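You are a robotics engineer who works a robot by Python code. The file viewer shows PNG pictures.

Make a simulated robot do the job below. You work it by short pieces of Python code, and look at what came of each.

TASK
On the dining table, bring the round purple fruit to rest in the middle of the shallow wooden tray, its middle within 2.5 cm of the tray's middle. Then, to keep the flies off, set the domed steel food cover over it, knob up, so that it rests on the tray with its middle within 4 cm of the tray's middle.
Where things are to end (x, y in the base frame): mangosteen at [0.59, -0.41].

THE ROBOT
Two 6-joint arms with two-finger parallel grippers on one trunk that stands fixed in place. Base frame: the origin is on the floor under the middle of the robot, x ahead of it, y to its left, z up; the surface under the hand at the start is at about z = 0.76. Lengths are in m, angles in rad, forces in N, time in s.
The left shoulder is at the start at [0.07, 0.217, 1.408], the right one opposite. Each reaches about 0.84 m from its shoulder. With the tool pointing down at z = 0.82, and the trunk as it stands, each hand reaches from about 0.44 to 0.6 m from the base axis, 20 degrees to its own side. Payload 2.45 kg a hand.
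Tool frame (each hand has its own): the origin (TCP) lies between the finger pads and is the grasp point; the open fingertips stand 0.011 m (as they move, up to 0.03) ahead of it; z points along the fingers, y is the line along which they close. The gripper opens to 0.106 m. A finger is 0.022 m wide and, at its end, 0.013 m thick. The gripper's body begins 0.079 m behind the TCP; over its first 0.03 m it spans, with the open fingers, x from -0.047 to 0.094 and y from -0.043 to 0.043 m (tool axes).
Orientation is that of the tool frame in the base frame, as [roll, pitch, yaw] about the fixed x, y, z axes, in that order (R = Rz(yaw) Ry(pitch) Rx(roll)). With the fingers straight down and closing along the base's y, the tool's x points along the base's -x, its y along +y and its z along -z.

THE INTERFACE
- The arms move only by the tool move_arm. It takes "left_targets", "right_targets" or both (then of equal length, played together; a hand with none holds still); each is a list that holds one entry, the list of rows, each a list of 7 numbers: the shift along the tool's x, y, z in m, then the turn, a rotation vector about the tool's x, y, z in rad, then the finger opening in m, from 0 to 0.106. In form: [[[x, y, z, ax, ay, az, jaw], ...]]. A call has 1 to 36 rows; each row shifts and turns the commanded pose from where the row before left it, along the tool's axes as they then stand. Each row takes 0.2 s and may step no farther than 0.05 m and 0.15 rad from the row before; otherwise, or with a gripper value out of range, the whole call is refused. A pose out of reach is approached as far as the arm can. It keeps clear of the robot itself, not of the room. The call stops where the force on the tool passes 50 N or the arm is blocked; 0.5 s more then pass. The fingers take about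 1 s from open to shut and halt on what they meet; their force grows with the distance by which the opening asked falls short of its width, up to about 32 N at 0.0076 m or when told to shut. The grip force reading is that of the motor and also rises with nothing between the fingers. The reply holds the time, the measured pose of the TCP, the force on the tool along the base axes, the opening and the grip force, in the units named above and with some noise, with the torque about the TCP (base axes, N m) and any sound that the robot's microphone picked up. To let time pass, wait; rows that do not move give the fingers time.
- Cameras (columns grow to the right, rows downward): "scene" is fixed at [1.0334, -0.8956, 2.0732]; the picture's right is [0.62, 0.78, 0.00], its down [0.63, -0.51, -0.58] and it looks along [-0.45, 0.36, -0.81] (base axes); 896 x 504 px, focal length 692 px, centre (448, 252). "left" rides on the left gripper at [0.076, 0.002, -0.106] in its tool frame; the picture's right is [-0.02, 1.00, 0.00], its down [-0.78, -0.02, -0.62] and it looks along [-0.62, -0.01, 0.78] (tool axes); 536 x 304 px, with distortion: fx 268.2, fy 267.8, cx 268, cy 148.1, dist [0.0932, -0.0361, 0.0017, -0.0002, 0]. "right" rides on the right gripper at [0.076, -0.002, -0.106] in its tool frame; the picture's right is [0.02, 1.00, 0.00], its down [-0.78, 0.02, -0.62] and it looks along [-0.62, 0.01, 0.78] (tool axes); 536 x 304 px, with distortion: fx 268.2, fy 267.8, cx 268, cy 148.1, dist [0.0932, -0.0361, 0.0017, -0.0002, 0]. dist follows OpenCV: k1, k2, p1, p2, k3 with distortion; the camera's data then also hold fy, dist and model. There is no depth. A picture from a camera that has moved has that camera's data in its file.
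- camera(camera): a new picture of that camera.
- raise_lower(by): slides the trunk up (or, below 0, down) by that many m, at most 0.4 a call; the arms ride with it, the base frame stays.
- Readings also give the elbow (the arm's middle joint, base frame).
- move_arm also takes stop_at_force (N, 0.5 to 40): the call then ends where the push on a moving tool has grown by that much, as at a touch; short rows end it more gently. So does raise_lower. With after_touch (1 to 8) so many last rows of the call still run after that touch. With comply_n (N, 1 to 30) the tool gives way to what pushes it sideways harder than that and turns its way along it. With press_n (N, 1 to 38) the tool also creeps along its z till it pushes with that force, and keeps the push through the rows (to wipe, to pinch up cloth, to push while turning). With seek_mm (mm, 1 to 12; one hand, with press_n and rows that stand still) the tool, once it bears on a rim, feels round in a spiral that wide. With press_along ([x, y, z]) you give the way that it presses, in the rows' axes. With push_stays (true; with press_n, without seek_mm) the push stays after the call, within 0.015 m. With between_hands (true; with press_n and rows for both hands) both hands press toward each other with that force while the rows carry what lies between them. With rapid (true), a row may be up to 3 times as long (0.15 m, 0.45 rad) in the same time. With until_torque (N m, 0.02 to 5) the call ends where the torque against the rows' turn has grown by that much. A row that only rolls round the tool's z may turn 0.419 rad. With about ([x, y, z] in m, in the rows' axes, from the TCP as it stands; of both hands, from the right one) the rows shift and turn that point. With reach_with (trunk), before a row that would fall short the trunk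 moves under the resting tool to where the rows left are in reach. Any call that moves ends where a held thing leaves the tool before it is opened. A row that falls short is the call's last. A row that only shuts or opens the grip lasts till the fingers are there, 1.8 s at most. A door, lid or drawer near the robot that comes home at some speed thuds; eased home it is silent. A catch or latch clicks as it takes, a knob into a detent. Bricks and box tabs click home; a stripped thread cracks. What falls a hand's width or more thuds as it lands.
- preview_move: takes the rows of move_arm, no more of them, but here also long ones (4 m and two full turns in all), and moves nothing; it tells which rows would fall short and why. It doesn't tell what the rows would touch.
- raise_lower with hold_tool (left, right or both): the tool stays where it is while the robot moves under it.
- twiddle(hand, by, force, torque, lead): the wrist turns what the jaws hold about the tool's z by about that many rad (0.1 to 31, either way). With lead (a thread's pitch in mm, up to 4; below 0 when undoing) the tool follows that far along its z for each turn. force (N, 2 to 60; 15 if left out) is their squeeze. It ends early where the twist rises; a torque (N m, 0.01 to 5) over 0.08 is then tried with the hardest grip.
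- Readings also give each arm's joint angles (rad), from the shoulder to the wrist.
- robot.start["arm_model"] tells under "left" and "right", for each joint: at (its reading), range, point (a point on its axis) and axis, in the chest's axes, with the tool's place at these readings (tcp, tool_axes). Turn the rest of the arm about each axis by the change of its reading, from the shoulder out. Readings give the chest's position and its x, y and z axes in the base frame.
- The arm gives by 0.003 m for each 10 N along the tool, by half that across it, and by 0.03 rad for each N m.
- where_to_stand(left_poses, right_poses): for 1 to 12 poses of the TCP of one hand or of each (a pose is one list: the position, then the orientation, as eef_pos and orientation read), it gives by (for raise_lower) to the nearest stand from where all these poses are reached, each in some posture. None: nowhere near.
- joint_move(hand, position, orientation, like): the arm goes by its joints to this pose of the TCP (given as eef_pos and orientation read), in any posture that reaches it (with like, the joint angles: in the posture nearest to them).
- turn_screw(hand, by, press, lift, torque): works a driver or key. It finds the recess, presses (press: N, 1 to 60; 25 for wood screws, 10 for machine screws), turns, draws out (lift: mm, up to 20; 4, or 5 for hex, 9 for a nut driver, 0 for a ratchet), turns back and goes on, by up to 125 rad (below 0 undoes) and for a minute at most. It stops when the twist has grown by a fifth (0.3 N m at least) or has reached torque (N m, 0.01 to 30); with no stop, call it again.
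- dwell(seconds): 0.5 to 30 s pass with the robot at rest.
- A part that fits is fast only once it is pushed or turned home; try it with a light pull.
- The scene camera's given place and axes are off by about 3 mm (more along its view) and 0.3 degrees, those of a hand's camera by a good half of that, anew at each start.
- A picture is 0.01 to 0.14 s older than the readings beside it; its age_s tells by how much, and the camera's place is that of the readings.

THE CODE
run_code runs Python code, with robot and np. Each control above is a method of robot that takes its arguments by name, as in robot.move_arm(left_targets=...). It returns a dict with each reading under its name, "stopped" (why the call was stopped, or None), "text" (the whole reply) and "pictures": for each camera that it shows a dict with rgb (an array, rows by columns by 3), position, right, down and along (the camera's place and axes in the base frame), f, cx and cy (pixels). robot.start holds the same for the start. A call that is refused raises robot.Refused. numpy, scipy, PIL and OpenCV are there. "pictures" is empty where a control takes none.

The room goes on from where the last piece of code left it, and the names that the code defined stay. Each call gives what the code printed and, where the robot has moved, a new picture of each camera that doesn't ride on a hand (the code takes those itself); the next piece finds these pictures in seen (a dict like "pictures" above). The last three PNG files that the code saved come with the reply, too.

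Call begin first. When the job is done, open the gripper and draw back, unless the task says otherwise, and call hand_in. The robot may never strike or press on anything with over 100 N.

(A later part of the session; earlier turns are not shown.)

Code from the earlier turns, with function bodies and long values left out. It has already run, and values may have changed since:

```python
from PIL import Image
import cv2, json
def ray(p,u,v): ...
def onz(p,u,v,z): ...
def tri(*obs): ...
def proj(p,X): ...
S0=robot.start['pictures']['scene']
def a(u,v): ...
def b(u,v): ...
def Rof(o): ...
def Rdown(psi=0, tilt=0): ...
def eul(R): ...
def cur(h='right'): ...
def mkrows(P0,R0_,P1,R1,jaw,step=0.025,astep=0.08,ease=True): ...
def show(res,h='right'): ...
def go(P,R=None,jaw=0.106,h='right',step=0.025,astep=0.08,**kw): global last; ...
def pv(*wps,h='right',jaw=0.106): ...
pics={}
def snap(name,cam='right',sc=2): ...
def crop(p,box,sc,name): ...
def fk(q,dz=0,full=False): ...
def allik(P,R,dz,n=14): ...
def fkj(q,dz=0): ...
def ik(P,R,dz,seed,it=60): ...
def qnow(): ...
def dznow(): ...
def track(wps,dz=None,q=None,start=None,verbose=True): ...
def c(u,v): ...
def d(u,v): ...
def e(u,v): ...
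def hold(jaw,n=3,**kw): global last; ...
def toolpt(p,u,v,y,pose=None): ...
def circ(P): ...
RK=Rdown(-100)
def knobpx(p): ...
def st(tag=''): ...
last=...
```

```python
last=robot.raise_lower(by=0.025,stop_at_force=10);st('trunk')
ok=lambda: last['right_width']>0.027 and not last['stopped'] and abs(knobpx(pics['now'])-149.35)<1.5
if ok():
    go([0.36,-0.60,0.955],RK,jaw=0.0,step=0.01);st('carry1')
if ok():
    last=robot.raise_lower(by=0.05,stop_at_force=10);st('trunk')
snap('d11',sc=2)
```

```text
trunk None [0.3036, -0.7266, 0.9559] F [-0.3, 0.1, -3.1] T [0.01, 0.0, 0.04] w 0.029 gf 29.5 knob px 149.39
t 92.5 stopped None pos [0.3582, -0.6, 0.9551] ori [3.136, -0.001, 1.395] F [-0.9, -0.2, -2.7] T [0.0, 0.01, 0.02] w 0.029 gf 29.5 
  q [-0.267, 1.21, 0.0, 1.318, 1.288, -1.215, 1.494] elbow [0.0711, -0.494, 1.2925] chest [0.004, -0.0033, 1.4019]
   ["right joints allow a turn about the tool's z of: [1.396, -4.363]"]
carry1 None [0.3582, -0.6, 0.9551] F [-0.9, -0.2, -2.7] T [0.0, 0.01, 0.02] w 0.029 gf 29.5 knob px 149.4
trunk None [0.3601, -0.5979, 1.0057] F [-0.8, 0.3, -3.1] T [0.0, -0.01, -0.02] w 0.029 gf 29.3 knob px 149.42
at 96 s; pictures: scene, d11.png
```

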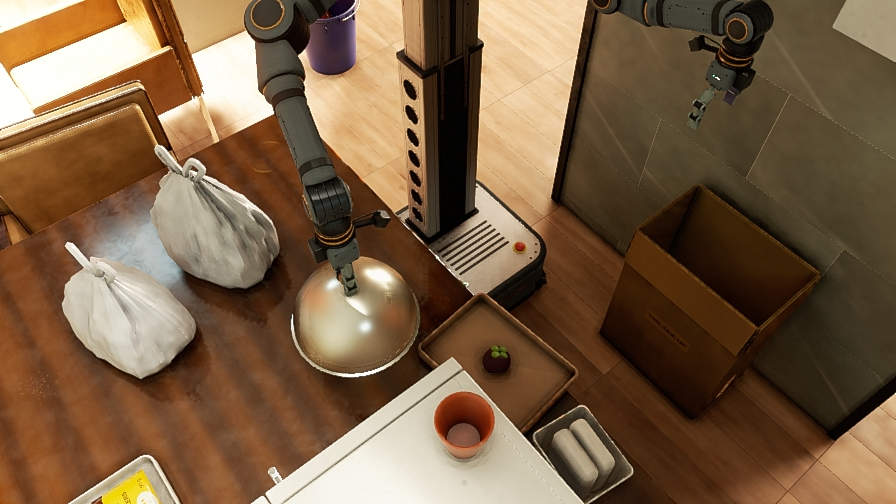

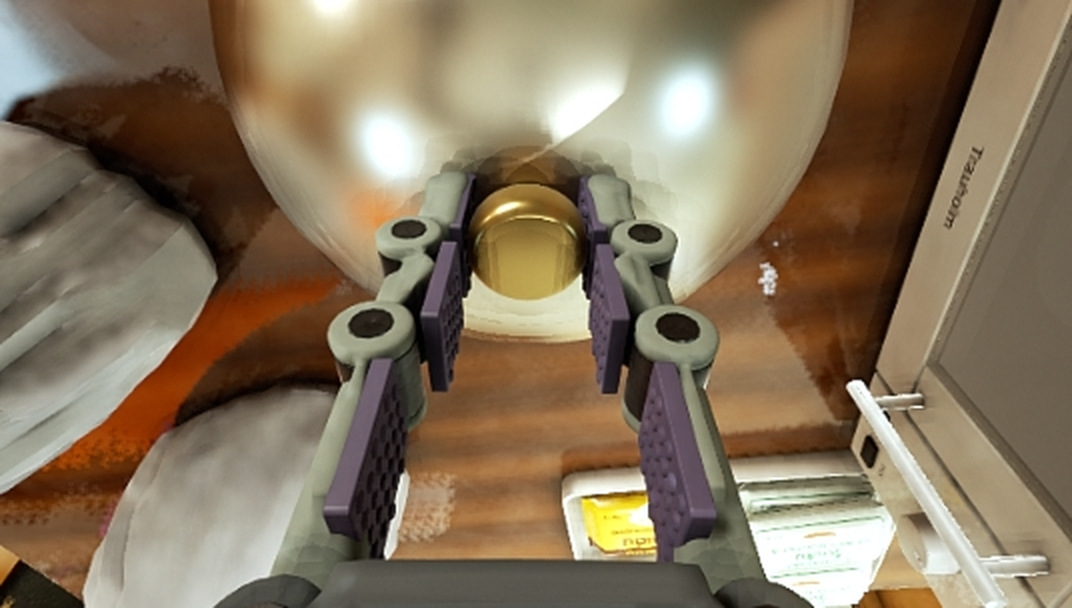

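```python
for P in ([0.45,-0.43,1.005],[0.52,-0.396,1.005]):
    if ok(): go(P,RK,jaw=0.0,step=0.01);st('carry')
if ok(): go([0.588,-0.398,1.005],RK,jaw=0.0,step=0.008,stop_at_force=4);st('carry')
snap('d12',sc=2)
S3=robot.camera(camera='scene')['pictures']['scene'];crop(S3,(390,250,620,480),5,'s.png')
```

```text
t 101.2 stopped None pos [0.4493, -0.4311, 1.0065] ori [3.14, -0.002, 1.395] F [0.4, 0.8, -3.0] T [-0.02, 0.03, -0.05] w 0.029 gf 29.3 
  q [0.103, 0.677, 0.0, 1.525, 0.675, -1.634, 1.717] elbow [0.1217, -0.402, 1.2264] chest [0.0051, -0.0023, 1.4531]
   ["right joints allow a turn about the tool's z of: [1.222, -4.712]"]
carry None [0.4493, -0.4311, 1.0065] F [0.4, 0.8, -3.0] T [-0.02, 0.03, -0.05] w 0.029 gf 29.3 knob px 149.41
t 104.5 stopped None pos [0.5202, -0.3965, 1.0039] ori [-3.139, -0.001, 1.394] F [-0.7, -0.2, -3.7] T [-0.01, 0.02, -0.01] w 0.029 gf 29.6 
  q [0.379, 0.442, 0.0, 1.278, 0.412, -1.679, 1.621] elbow [0.1986, -0.3438, 1.2144] chest [0.0051, -0.0022, 1.4541]
   ["right joints allow a turn about the tool's z of: [1.396, -4.538]"]
carry None [0.5202, -0.3965, 1.0039] F [-0.7, -0.2, -3.7] T [-0.01, 0.02, -0.01] w 0.029 gf 29.6 knob px 149.43
t 107.8 stopped None pos [0.5897, -0.3996, 1.0042] ori [3.139, 0.002, 1.397] F [1.1, -0.1, -3.5] T [0.0, -0.03, -0.02] w 0.029 gf 29.3 
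  q [0.689, 0.344, 0.0, 0.838, 0.262, -1.552, 1.518] elbow [0.2658, -0.3195, 1.2556] chest [0.0062, -0.0011, 1.4534]
   ["right joints allow a turn about the tool's z of: [1.396, -4.363]"]
carry None [0.5897, -0.3996, 1.0042] F [1.1, -0.1, -3.5] T [0.0, -0.03, -0.02] w 0.029 gf 29.3 knob px 149.42
at 108 s; pictures: scene, d12.png, s.png
```

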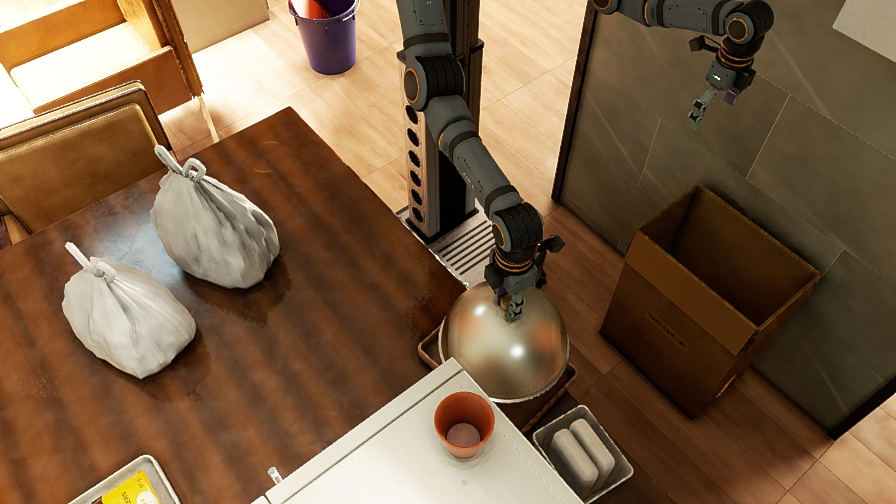

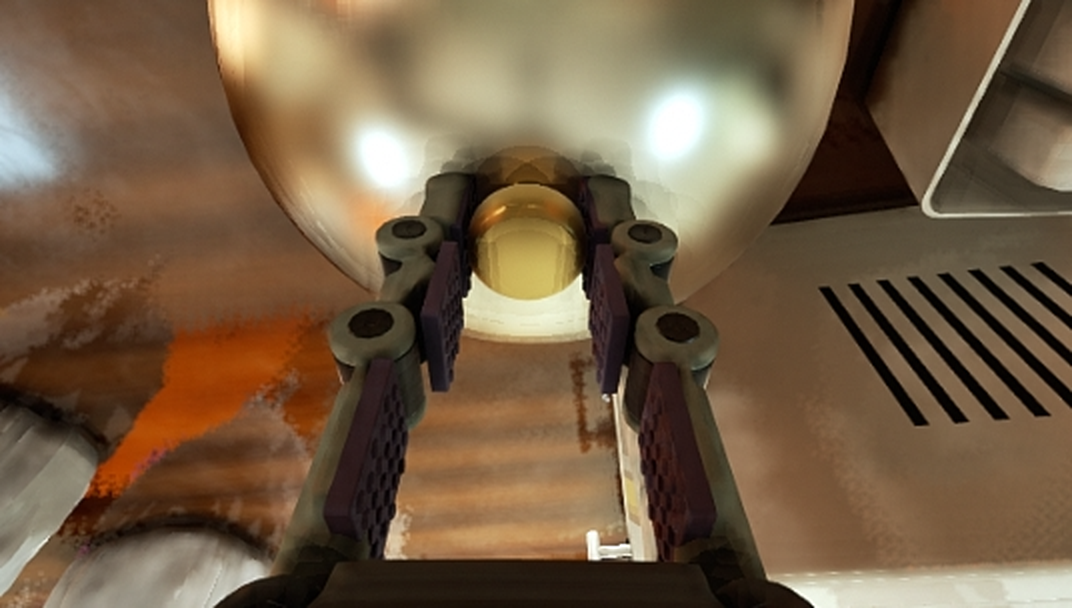

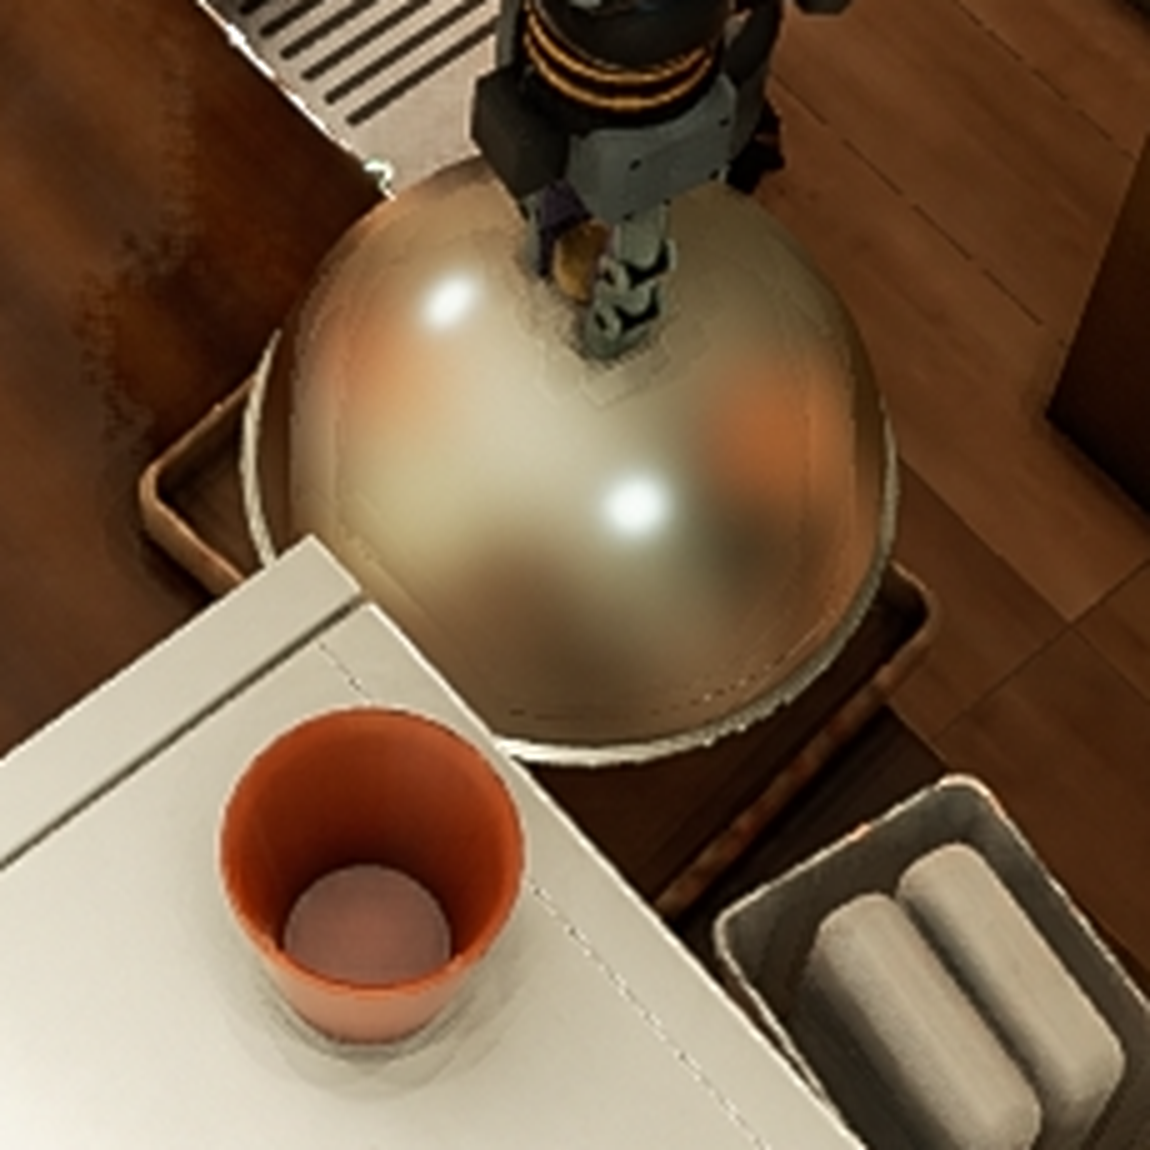

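```python
zb=cur()[0][2]-0.157
print(circ([onz(S3,390+u/5,250+v/5,zb) for u,v in [(275,335),(240,460),(258,555),(520,760),(620,765),(730,738),(840,650),(899,490)]]))
go([0.589,-0.407,1.004],RK,jaw=0.0,step=0.003,stop_at_force=3);st('nudge')
if ok():
    last=robot.raise_lower(by=-0.048,stop_at_force=2.5);st('lower')
    show(last)
S3=robot.camera(camera='scene')['pictures']['scene'];crop(S3,(390,250,620,480),5,'s.png')
```

```text
(array([ 0.5896, -0.398 ]), np.float64(0.13064263823702163), np.float64(0.00039209121801740264))
t 109.4 stopped None pos [0.5879, -0.4067, 1.0037] ori [3.139, 0.002, 1.397] F [-1.0, 0.2, -2.9] T [-0.01, -0.02, 0.03] w 0.029 gf 29.1 
  q [0.696, 0.354, 0.0, 0.82, 0.269, -1.543, 1.506] elbow [0.2713, -0.3224, 1.2601] chest [0.0061, -0.0012, 1.4534]
   ["right joints allow a turn about the tool's z of: [1.396, -4.363]"]
nudge None [0.5879, -0.4067, 1.0037] F [-1.0, 0.2, -2.9] T [-0.01, -0.02, 0.03] w 0.029 gf 29.1 knob px 149.42
lower None [0.5889, -0.405, 0.9551] F [0.2, 0.4, -3.2] T [0.03, 0.0, -0.01] w 0.029 gf 29.5 knob px 149.42
t 113.2 stopped None pos [0.5889, -0.405, 0.9551] ori [3.141, 0.002, 1.397] F [0.2, 0.4, -3.2] T [0.03, 0.0, -0.01] w 0.029 gf 29.5 
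  q [0.702, 0.353, 0.0, 0.805, 0.265, -1.536, 1.504] elbow [0.274, -0.3206, 1.2158] chest [0.0065, -0.001, 1.4077]
at 113 s; pictures: scene, s.png
```

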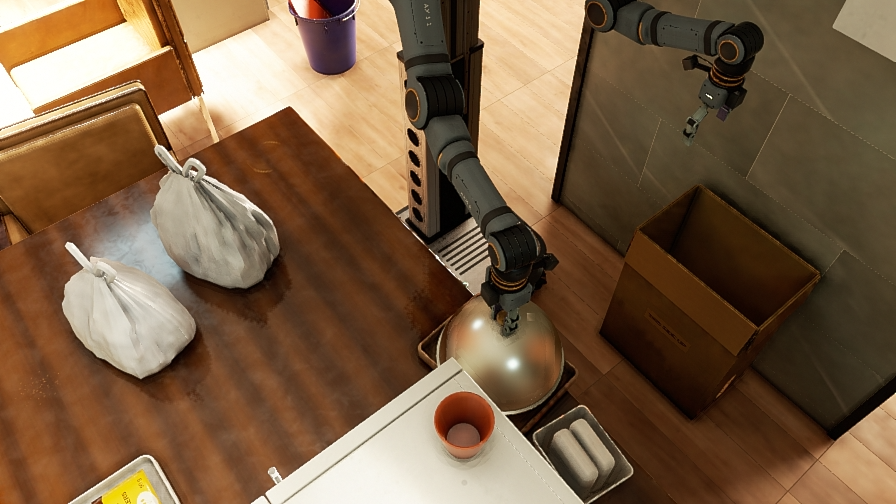

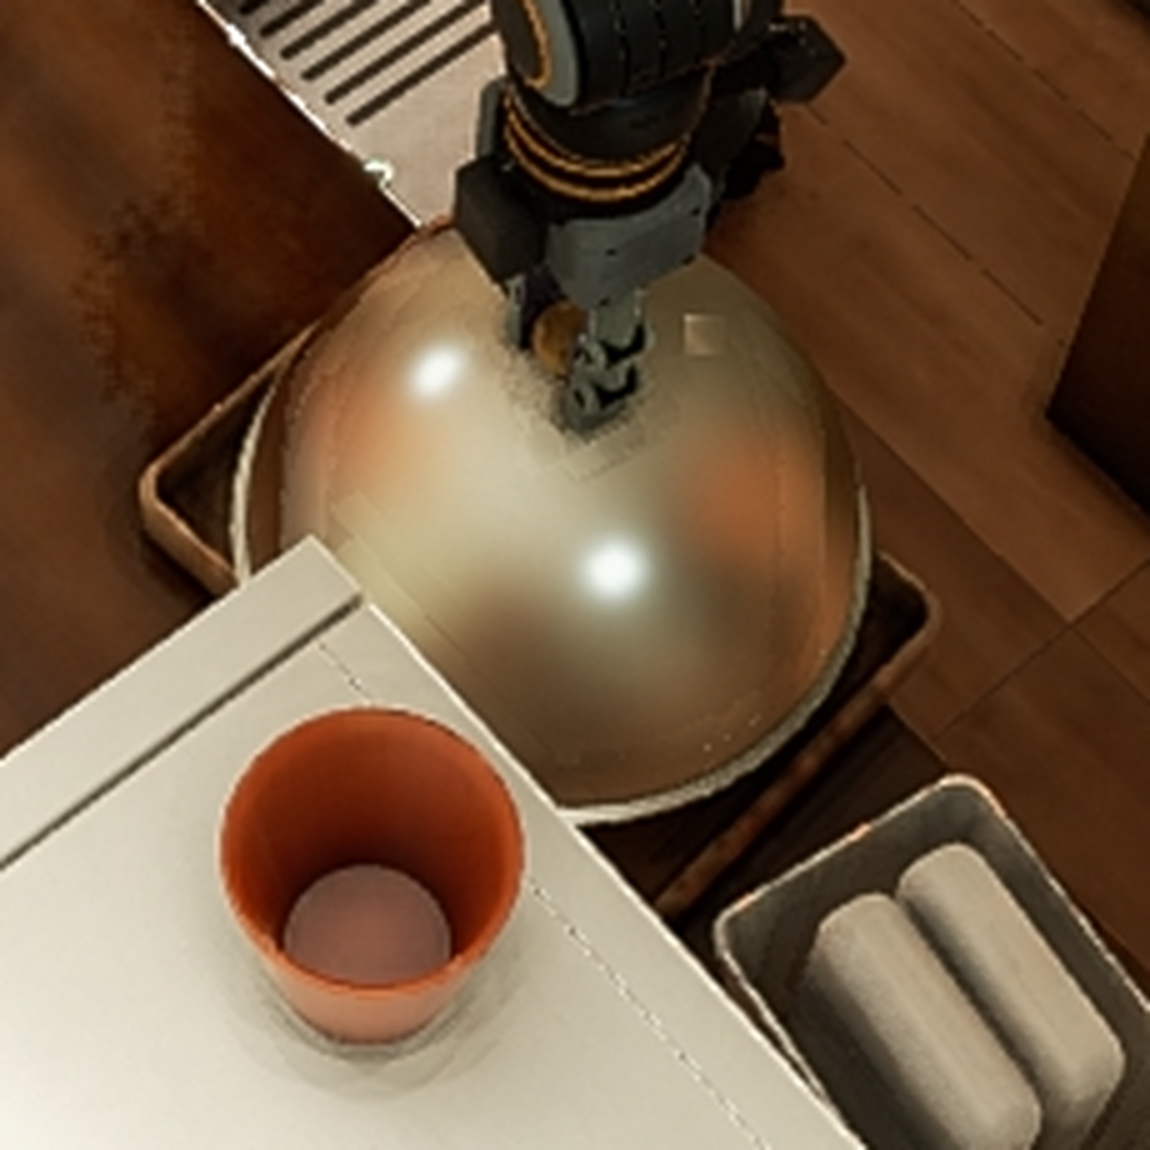

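```python
go([0.589,-0.409,0.951],RK,jaw=0.0,step=0.002,stop_at_force=3);st('nudge')
if ok():
    last=robot.move_arm(right_targets=[[[0,0,0.001,0,0,0,0]]*18],stop_at_force=3.5);st('touch')
last=robot.dwell(seconds=1);st('dwell')
snap('d13',sc=2)
S3=robot.camera(camera='scene')['pictures']['scene'];crop(S3,(390,250,620,480),5,'s.png')
```

```text
t 114.4 stopped None pos [0.5873, -0.4081, 0.9515] ori [-3.14, -0.001, 1.395] F [-0.2, -0.1, -2.9] T [-0.05, 0.0, 0.01] w 0.029 gf 29.2 
  q [0.714, 0.354, 0.0, 0.77, 0.265, -1.517, 1.494] elbow [0.2759, -0.3198, 1.2179] chest [0.0066, -0.0011, 1.4077]
   ["right joints allow a turn about the tool's z of: [1.396, -4.363]"]
nudge None [0.5873, -0.4081, 0.9515] F [-0.2, -0.1, -2.9] T [-0.05, 0.0, 0.01] w 0.029 gf 29.2 knob px 149.4
touch stopped in row 9 (right hand): the force on the tool changed by as much as was asked; the commanded pose now lies on the row's line, as far along as the tool got [0.5885, -0.4086, 0.9479] F [0.3, 0.0, -3.1] T [0.01, 0.03, 0.03] w 0.029 gf 28.8 knob px 149.4
dwell None [0.5875, -0.4096, 0.9473] F [-0.18, -0.22, -2.88] T [0.02, 0.02, -0.01] w 0.029 gf 29.4 knob px 149.39
at 118 s; pictures: scene, d13.png, s.png
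```

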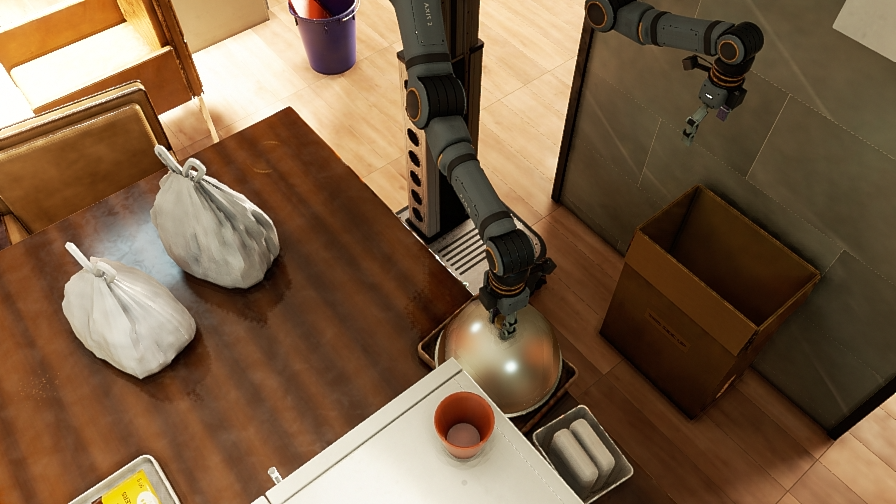

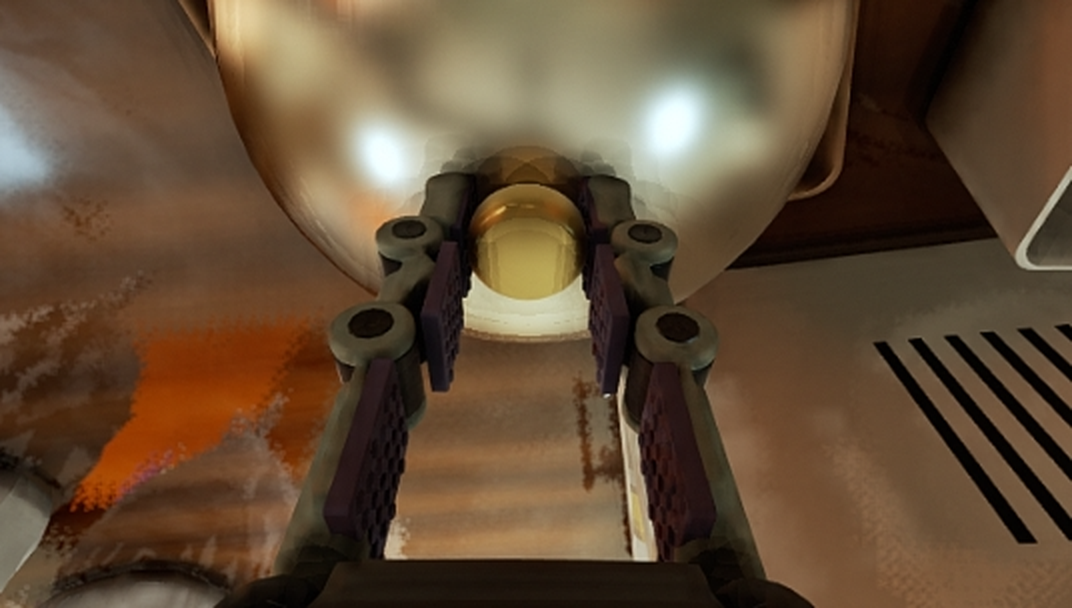

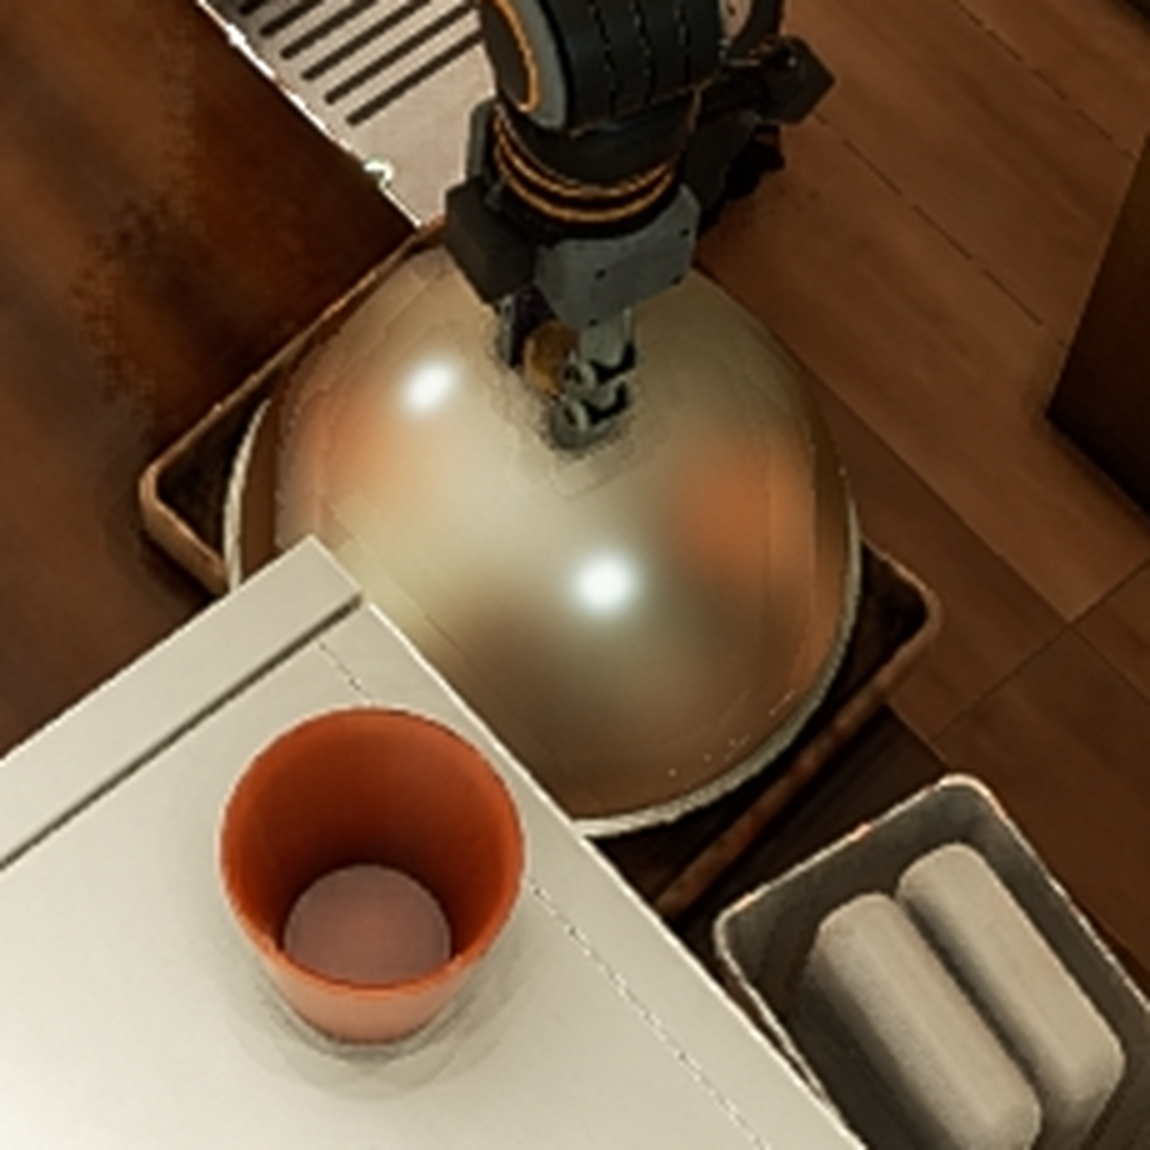

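```python
for i in range(6):
    last=robot.move_arm(right_targets=[[[0,0,0.001,0,0,0,0]]+[[0,0,0,0,0,0,0]]*4]);st('step')
    if last['right_mean force'][2]>-0.5: break
```

```text
step None [0.5877, -0.4096, 0.9472] F [0.18, -0.21, -1.71] T [0.02, 0.05, 0.03] w 0.029 gf 30.1 knob px 149.41
step None [0.5877, -0.4095, 0.9472] F [-0.19, -1.09, 1.46] T [0.03, 0.04, 0.02] w 0.029 gf 29.6 knob px 149.4
at 120 s; pictures: scene
```

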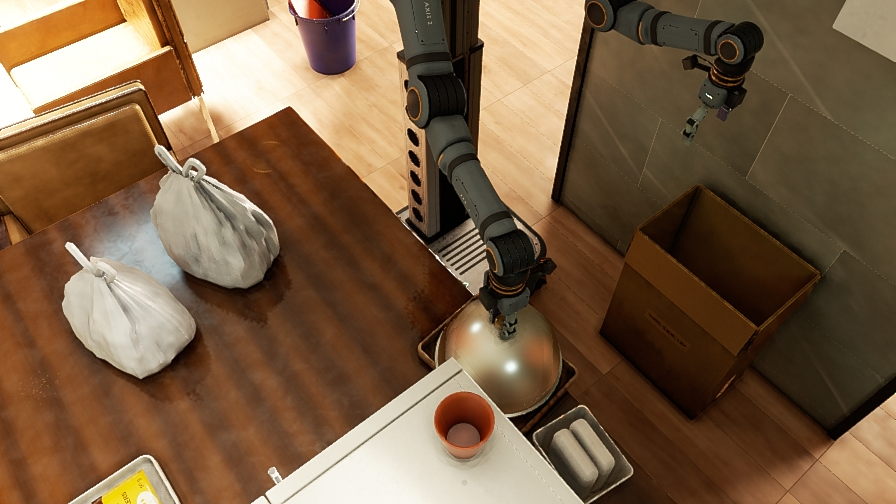

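```python
last=robot.move_arm(right_targets=[[[0,0,0,0,0,0,w] for w in (0.026,0.031,0.036,0.045,0.06,0.07,0.07)]]);show(last)
snap('f0',sc=2)
if last['right_width']>0.06:
    last=robot.raise_lower(by=0.05);show(last)
    go([0.588,-0.409,1.03],RK,jaw=0.106);snap('f1',sc=2)
```

```text
t 123.0 stopped None pos [0.5865, -0.4079, 0.9471] ori [3.141, 0.001, 1.395] F [0.0, 0.1, -0.3] T [-0.02, 0.01, 0.0] w 0.07 gf 0.0 
  q [0.721, 0.351, 0.0, 0.747, 0.26, -1.499, 1.491] elbow [0.278, -0.3194, 1.2183] chest [0.0043, -0.0005, 1.4081]
   ["right joints allow a turn about the tool's z of: [1.396, -4.363]"]
t 124.4 stopped None pos [0.5887, -0.4087, 0.996] ori [-3.14, 0.001, 1.395] F [-0.1, -1.5, 0.3] T [0.0, -0.04, 0.02] w 0.07 gf 0.1 
  q [0.723, 0.351, 0.0, 0.742, 0.258, -1.497, 1.489] elbow [0.2749, -0.3205, 1.2661] chest [0.0055, -0.0016, 1.4582]
t 125.6 stopped None pos [0.5873, -0.4083, 1.0298] ori [-3.14, 0.001, 1.395] F [0.5, -0.6, 0.3] T [-0.01, -0.01, 0.01] w 0.106 gf 0.1 
  q [0.7, 0.37, 0.0, 0.88, 0.278, -1.613, 1.513] elbow [0.2719, -0.3234, 1.2668] chest [0.0051, -0.0015, 1.4582]
   ["right joints allow a turn about the tool's z of: [1.396, -4.363]"]
at 126 s; pictures: scene, f0.png, f1.png
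```

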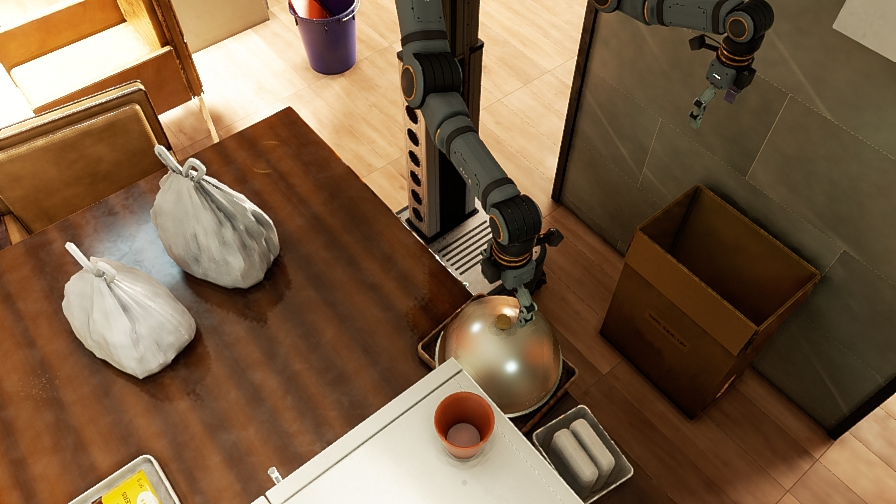

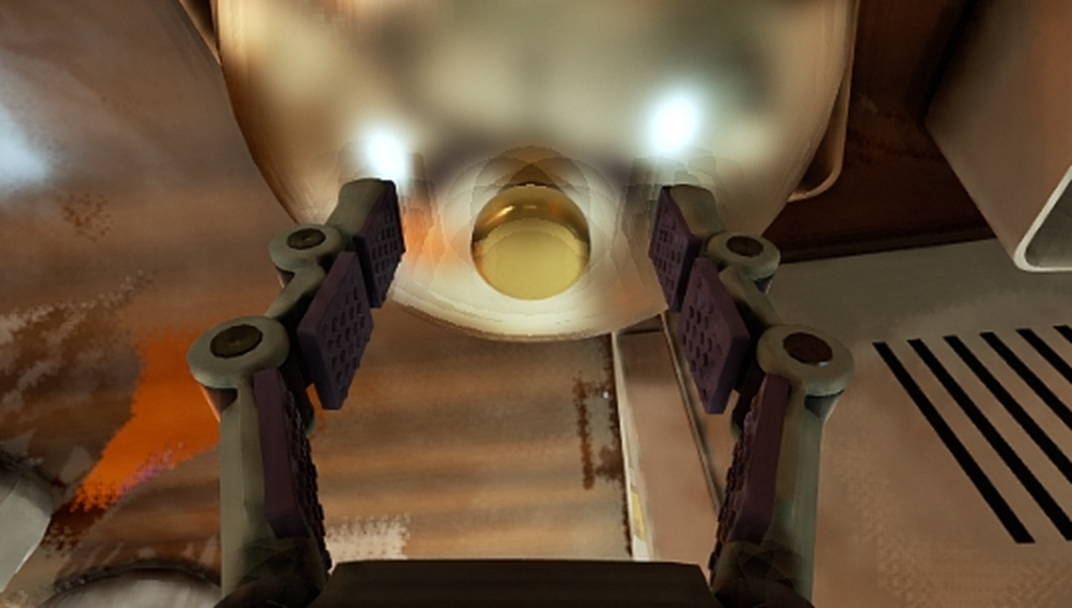

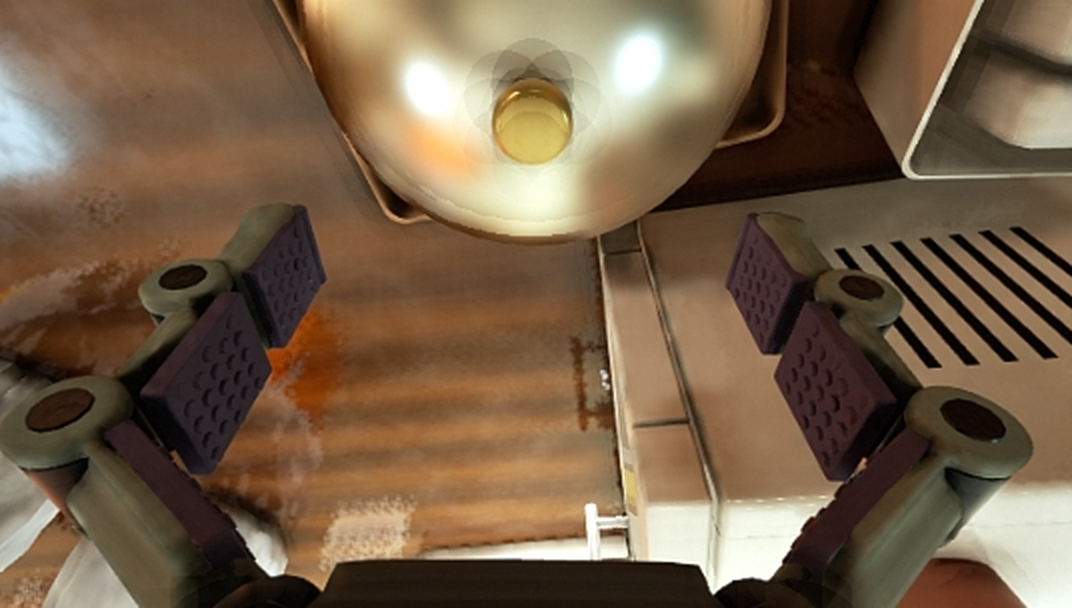

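```python
track([([0.50,-0.41,1.035],RK),([0.41,-0.47,1.035],Rdown(0))])
go([0.50,-0.41,1.035],RK,jaw=0.106)
go([0.41,-0.47,1.035],Rdown(0),jaw=0.106,astep=0.11)
last=robot.dwell(seconds=2);show(last)
F2=snap('f2',sc=2.5)
S4=robot.camera(camera='scene')['pictures']['scene'];crop(S4,(390,250,620,480),5,'s.png')
df=np.abs(S4['rgb'].astype(int)-S0['rgb'].astype(int)).max(2);Image.fromarray(np.clip(df*3,0,255).astype(np.uint8)).save('diff.png')
```

```text
[ 0.5   -0.41   1.035] err 0.0000 maxdq 0.083 minsv 0.0633 [ 0.33  0.52  0.    1.38  0.5  -1.74  1.65] elbow [ 0.181 -0.365  1.225]
[ 0.41  -0.47   1.035] err 0.0001 maxdq 0.048 minsv 0.0549 [-0.06  0.94  0.    1.61  0.94 -1.53  0.03] elbow [ 0.088 -0.457  1.282]
t 127.2 stopped None pos [0.5006, -0.4102, 1.0363] ori [3.141, 0.001, 1.395] F [0.5, 0.1, 0.3] T [0.0, -0.04, -0.01] w 0.106 gf 0.0 
  q [0.314, 0.532, 0.0, 1.415, 0.511, -1.751, 1.665] elbow [0.1764, -0.3695, 1.2236] chest [0.004, -0.0009, 1.4592]
   ["right joints allow a turn about the tool's z of: [1.222, -4.538]"]
t 131.2 stopped None pos [0.4086, -0.471, 1.0354] ori [3.137, 0.004, -3.14] F [0.0, 0.3, 1.0] T [0.01, -0.05, -0.02] w 0.106 gf 0.0 
  q [-0.101, 0.983, 0.0, 1.641, 0.981, -1.503, 0.056] elbow [0.0836, -0.4633, 1.2927] chest [0.0041, -0.001, 1.4587]
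   ["right joints allow a turn about the tool's z of: [2.967, -2.967]"]
t 133.2 stopped None pos [0.4087, -0.471, 1.0356] ori [3.137, 0.004, -3.142] F [0.0, 0.3, 0.1] T [-0.04, -0.02, -0.01] w 0.106 gf 0.1 
  q [-0.101, 0.984, 0.0, 1.641, 0.981, -1.503, 0.058] elbow [0.0836, -0.4633, 1.2927] chest [0.0042, -0.001, 1.4587]
at 133 s; pictures: scene, f2.png, s.png, diff.png
```

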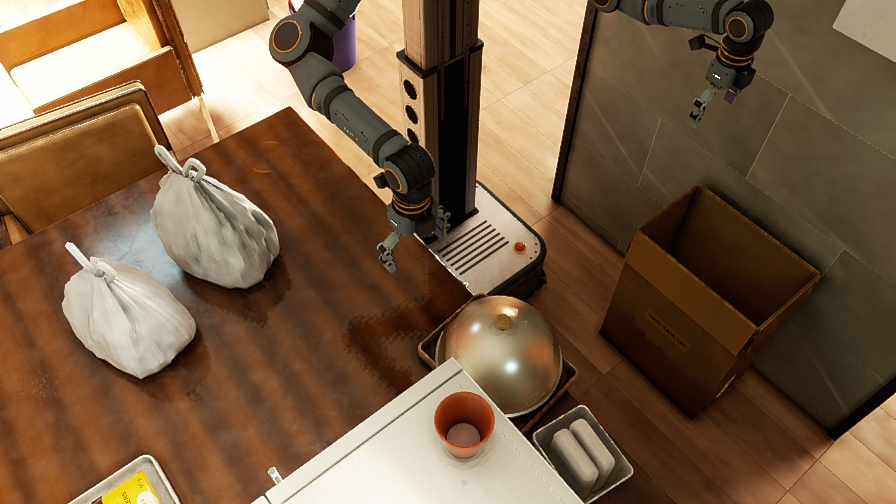

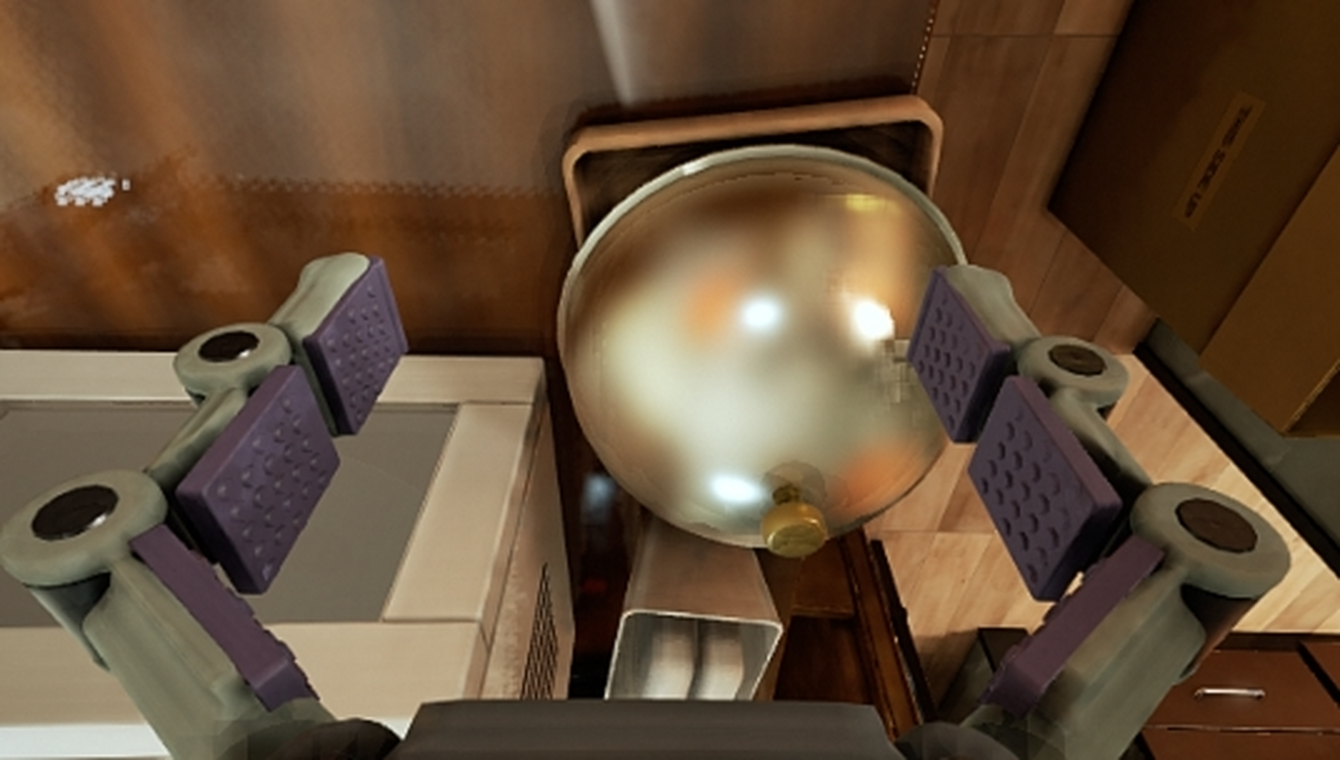

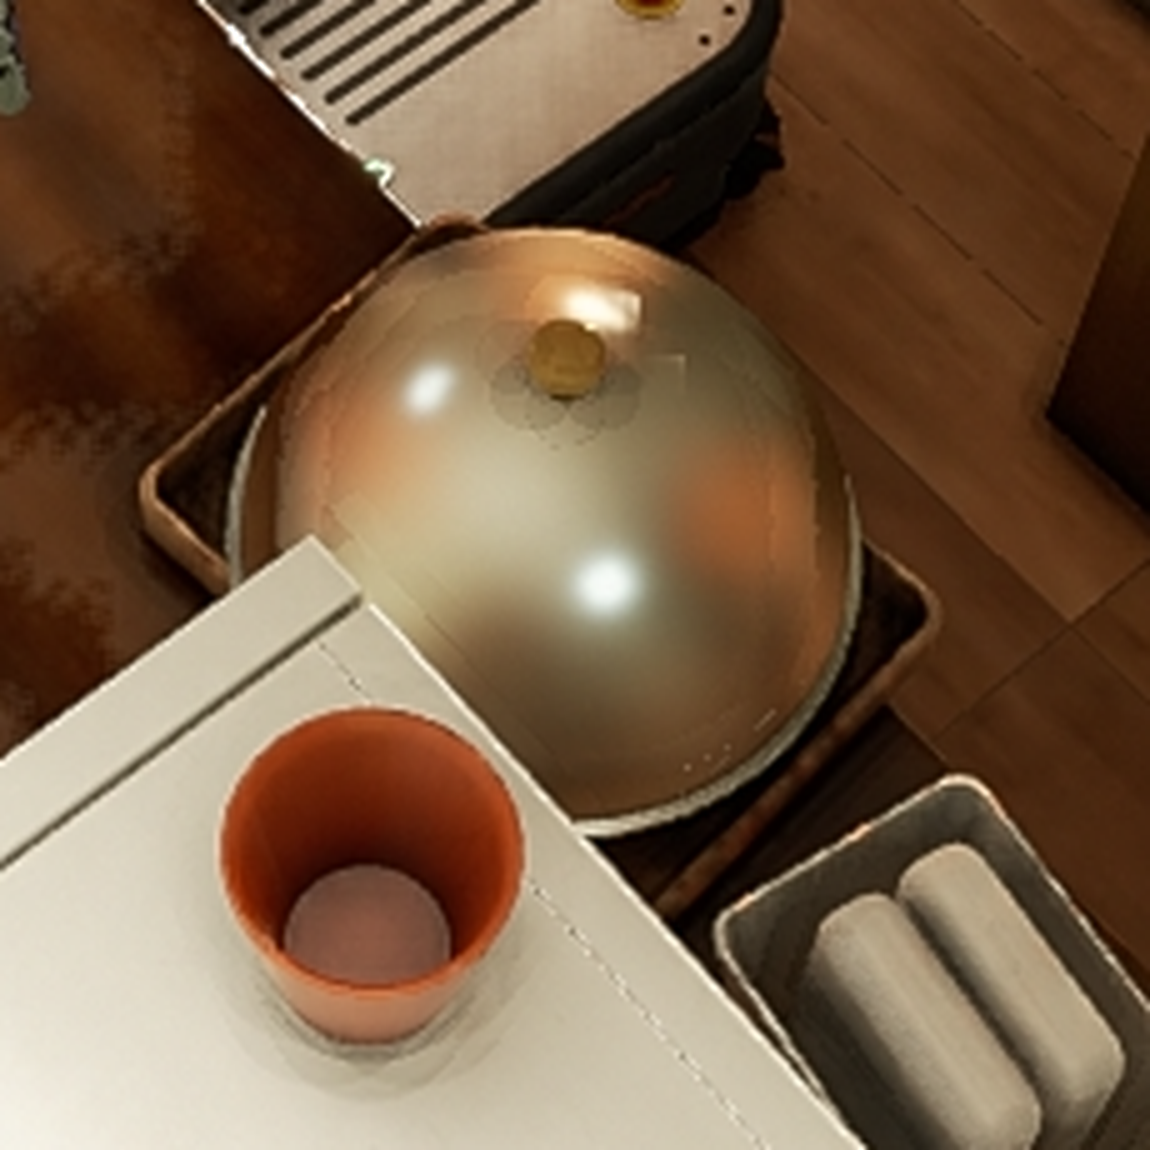

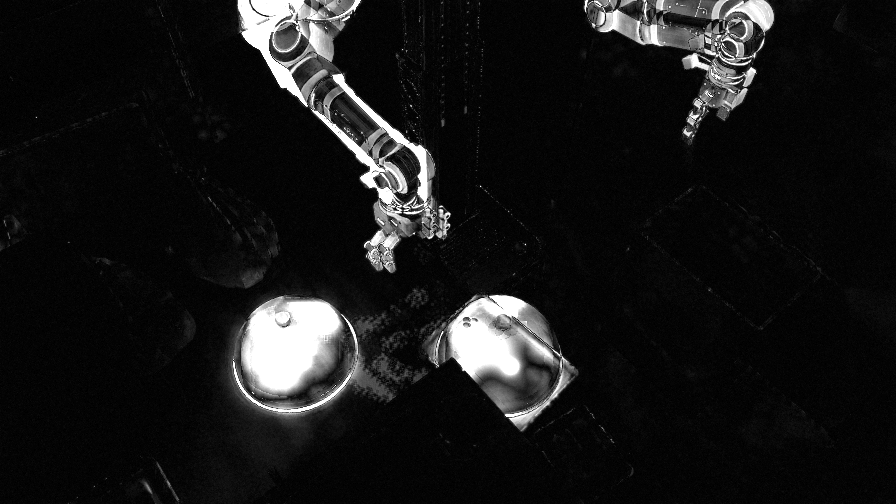

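```python
print('knob',tri((F2,796/2.5,537/2.5),(S4,390+566/5,250+352/5),(pics['f1'],532/2,128/2)))
print('rim hand',circ([onz(F2,u/2.5,v/2.5,0.79) for u,v in [(557,330),(580,248),(660,177),(770,144),(870,163),(935,210),(966,262)]]))
print('rim scene',circ([onz(S4,390+u/5,250+v/5,0.79) for u,v in [(262,408),(224,520),(228,580),(590,837),(700,812),(800,735),(862,570)]]))
```

```text
knob (array([ 0.5884, -0.4076,  0.9424]), [0.0012, 0.0011, 0.0018])
rim hand (array([ 0.5903, -0.4095]), np.float64(0.1300252799804773), np.float64(0.0005555140569264528))
rim scene (array([ 0.5897, -0.4072]), np.float64(0.13081396447209476), np.float64(0.0005518952070985309))
at 133 s; pictures: none, as the robot has not moved
```

Request:
hand_in()

```text
Handed in.
```

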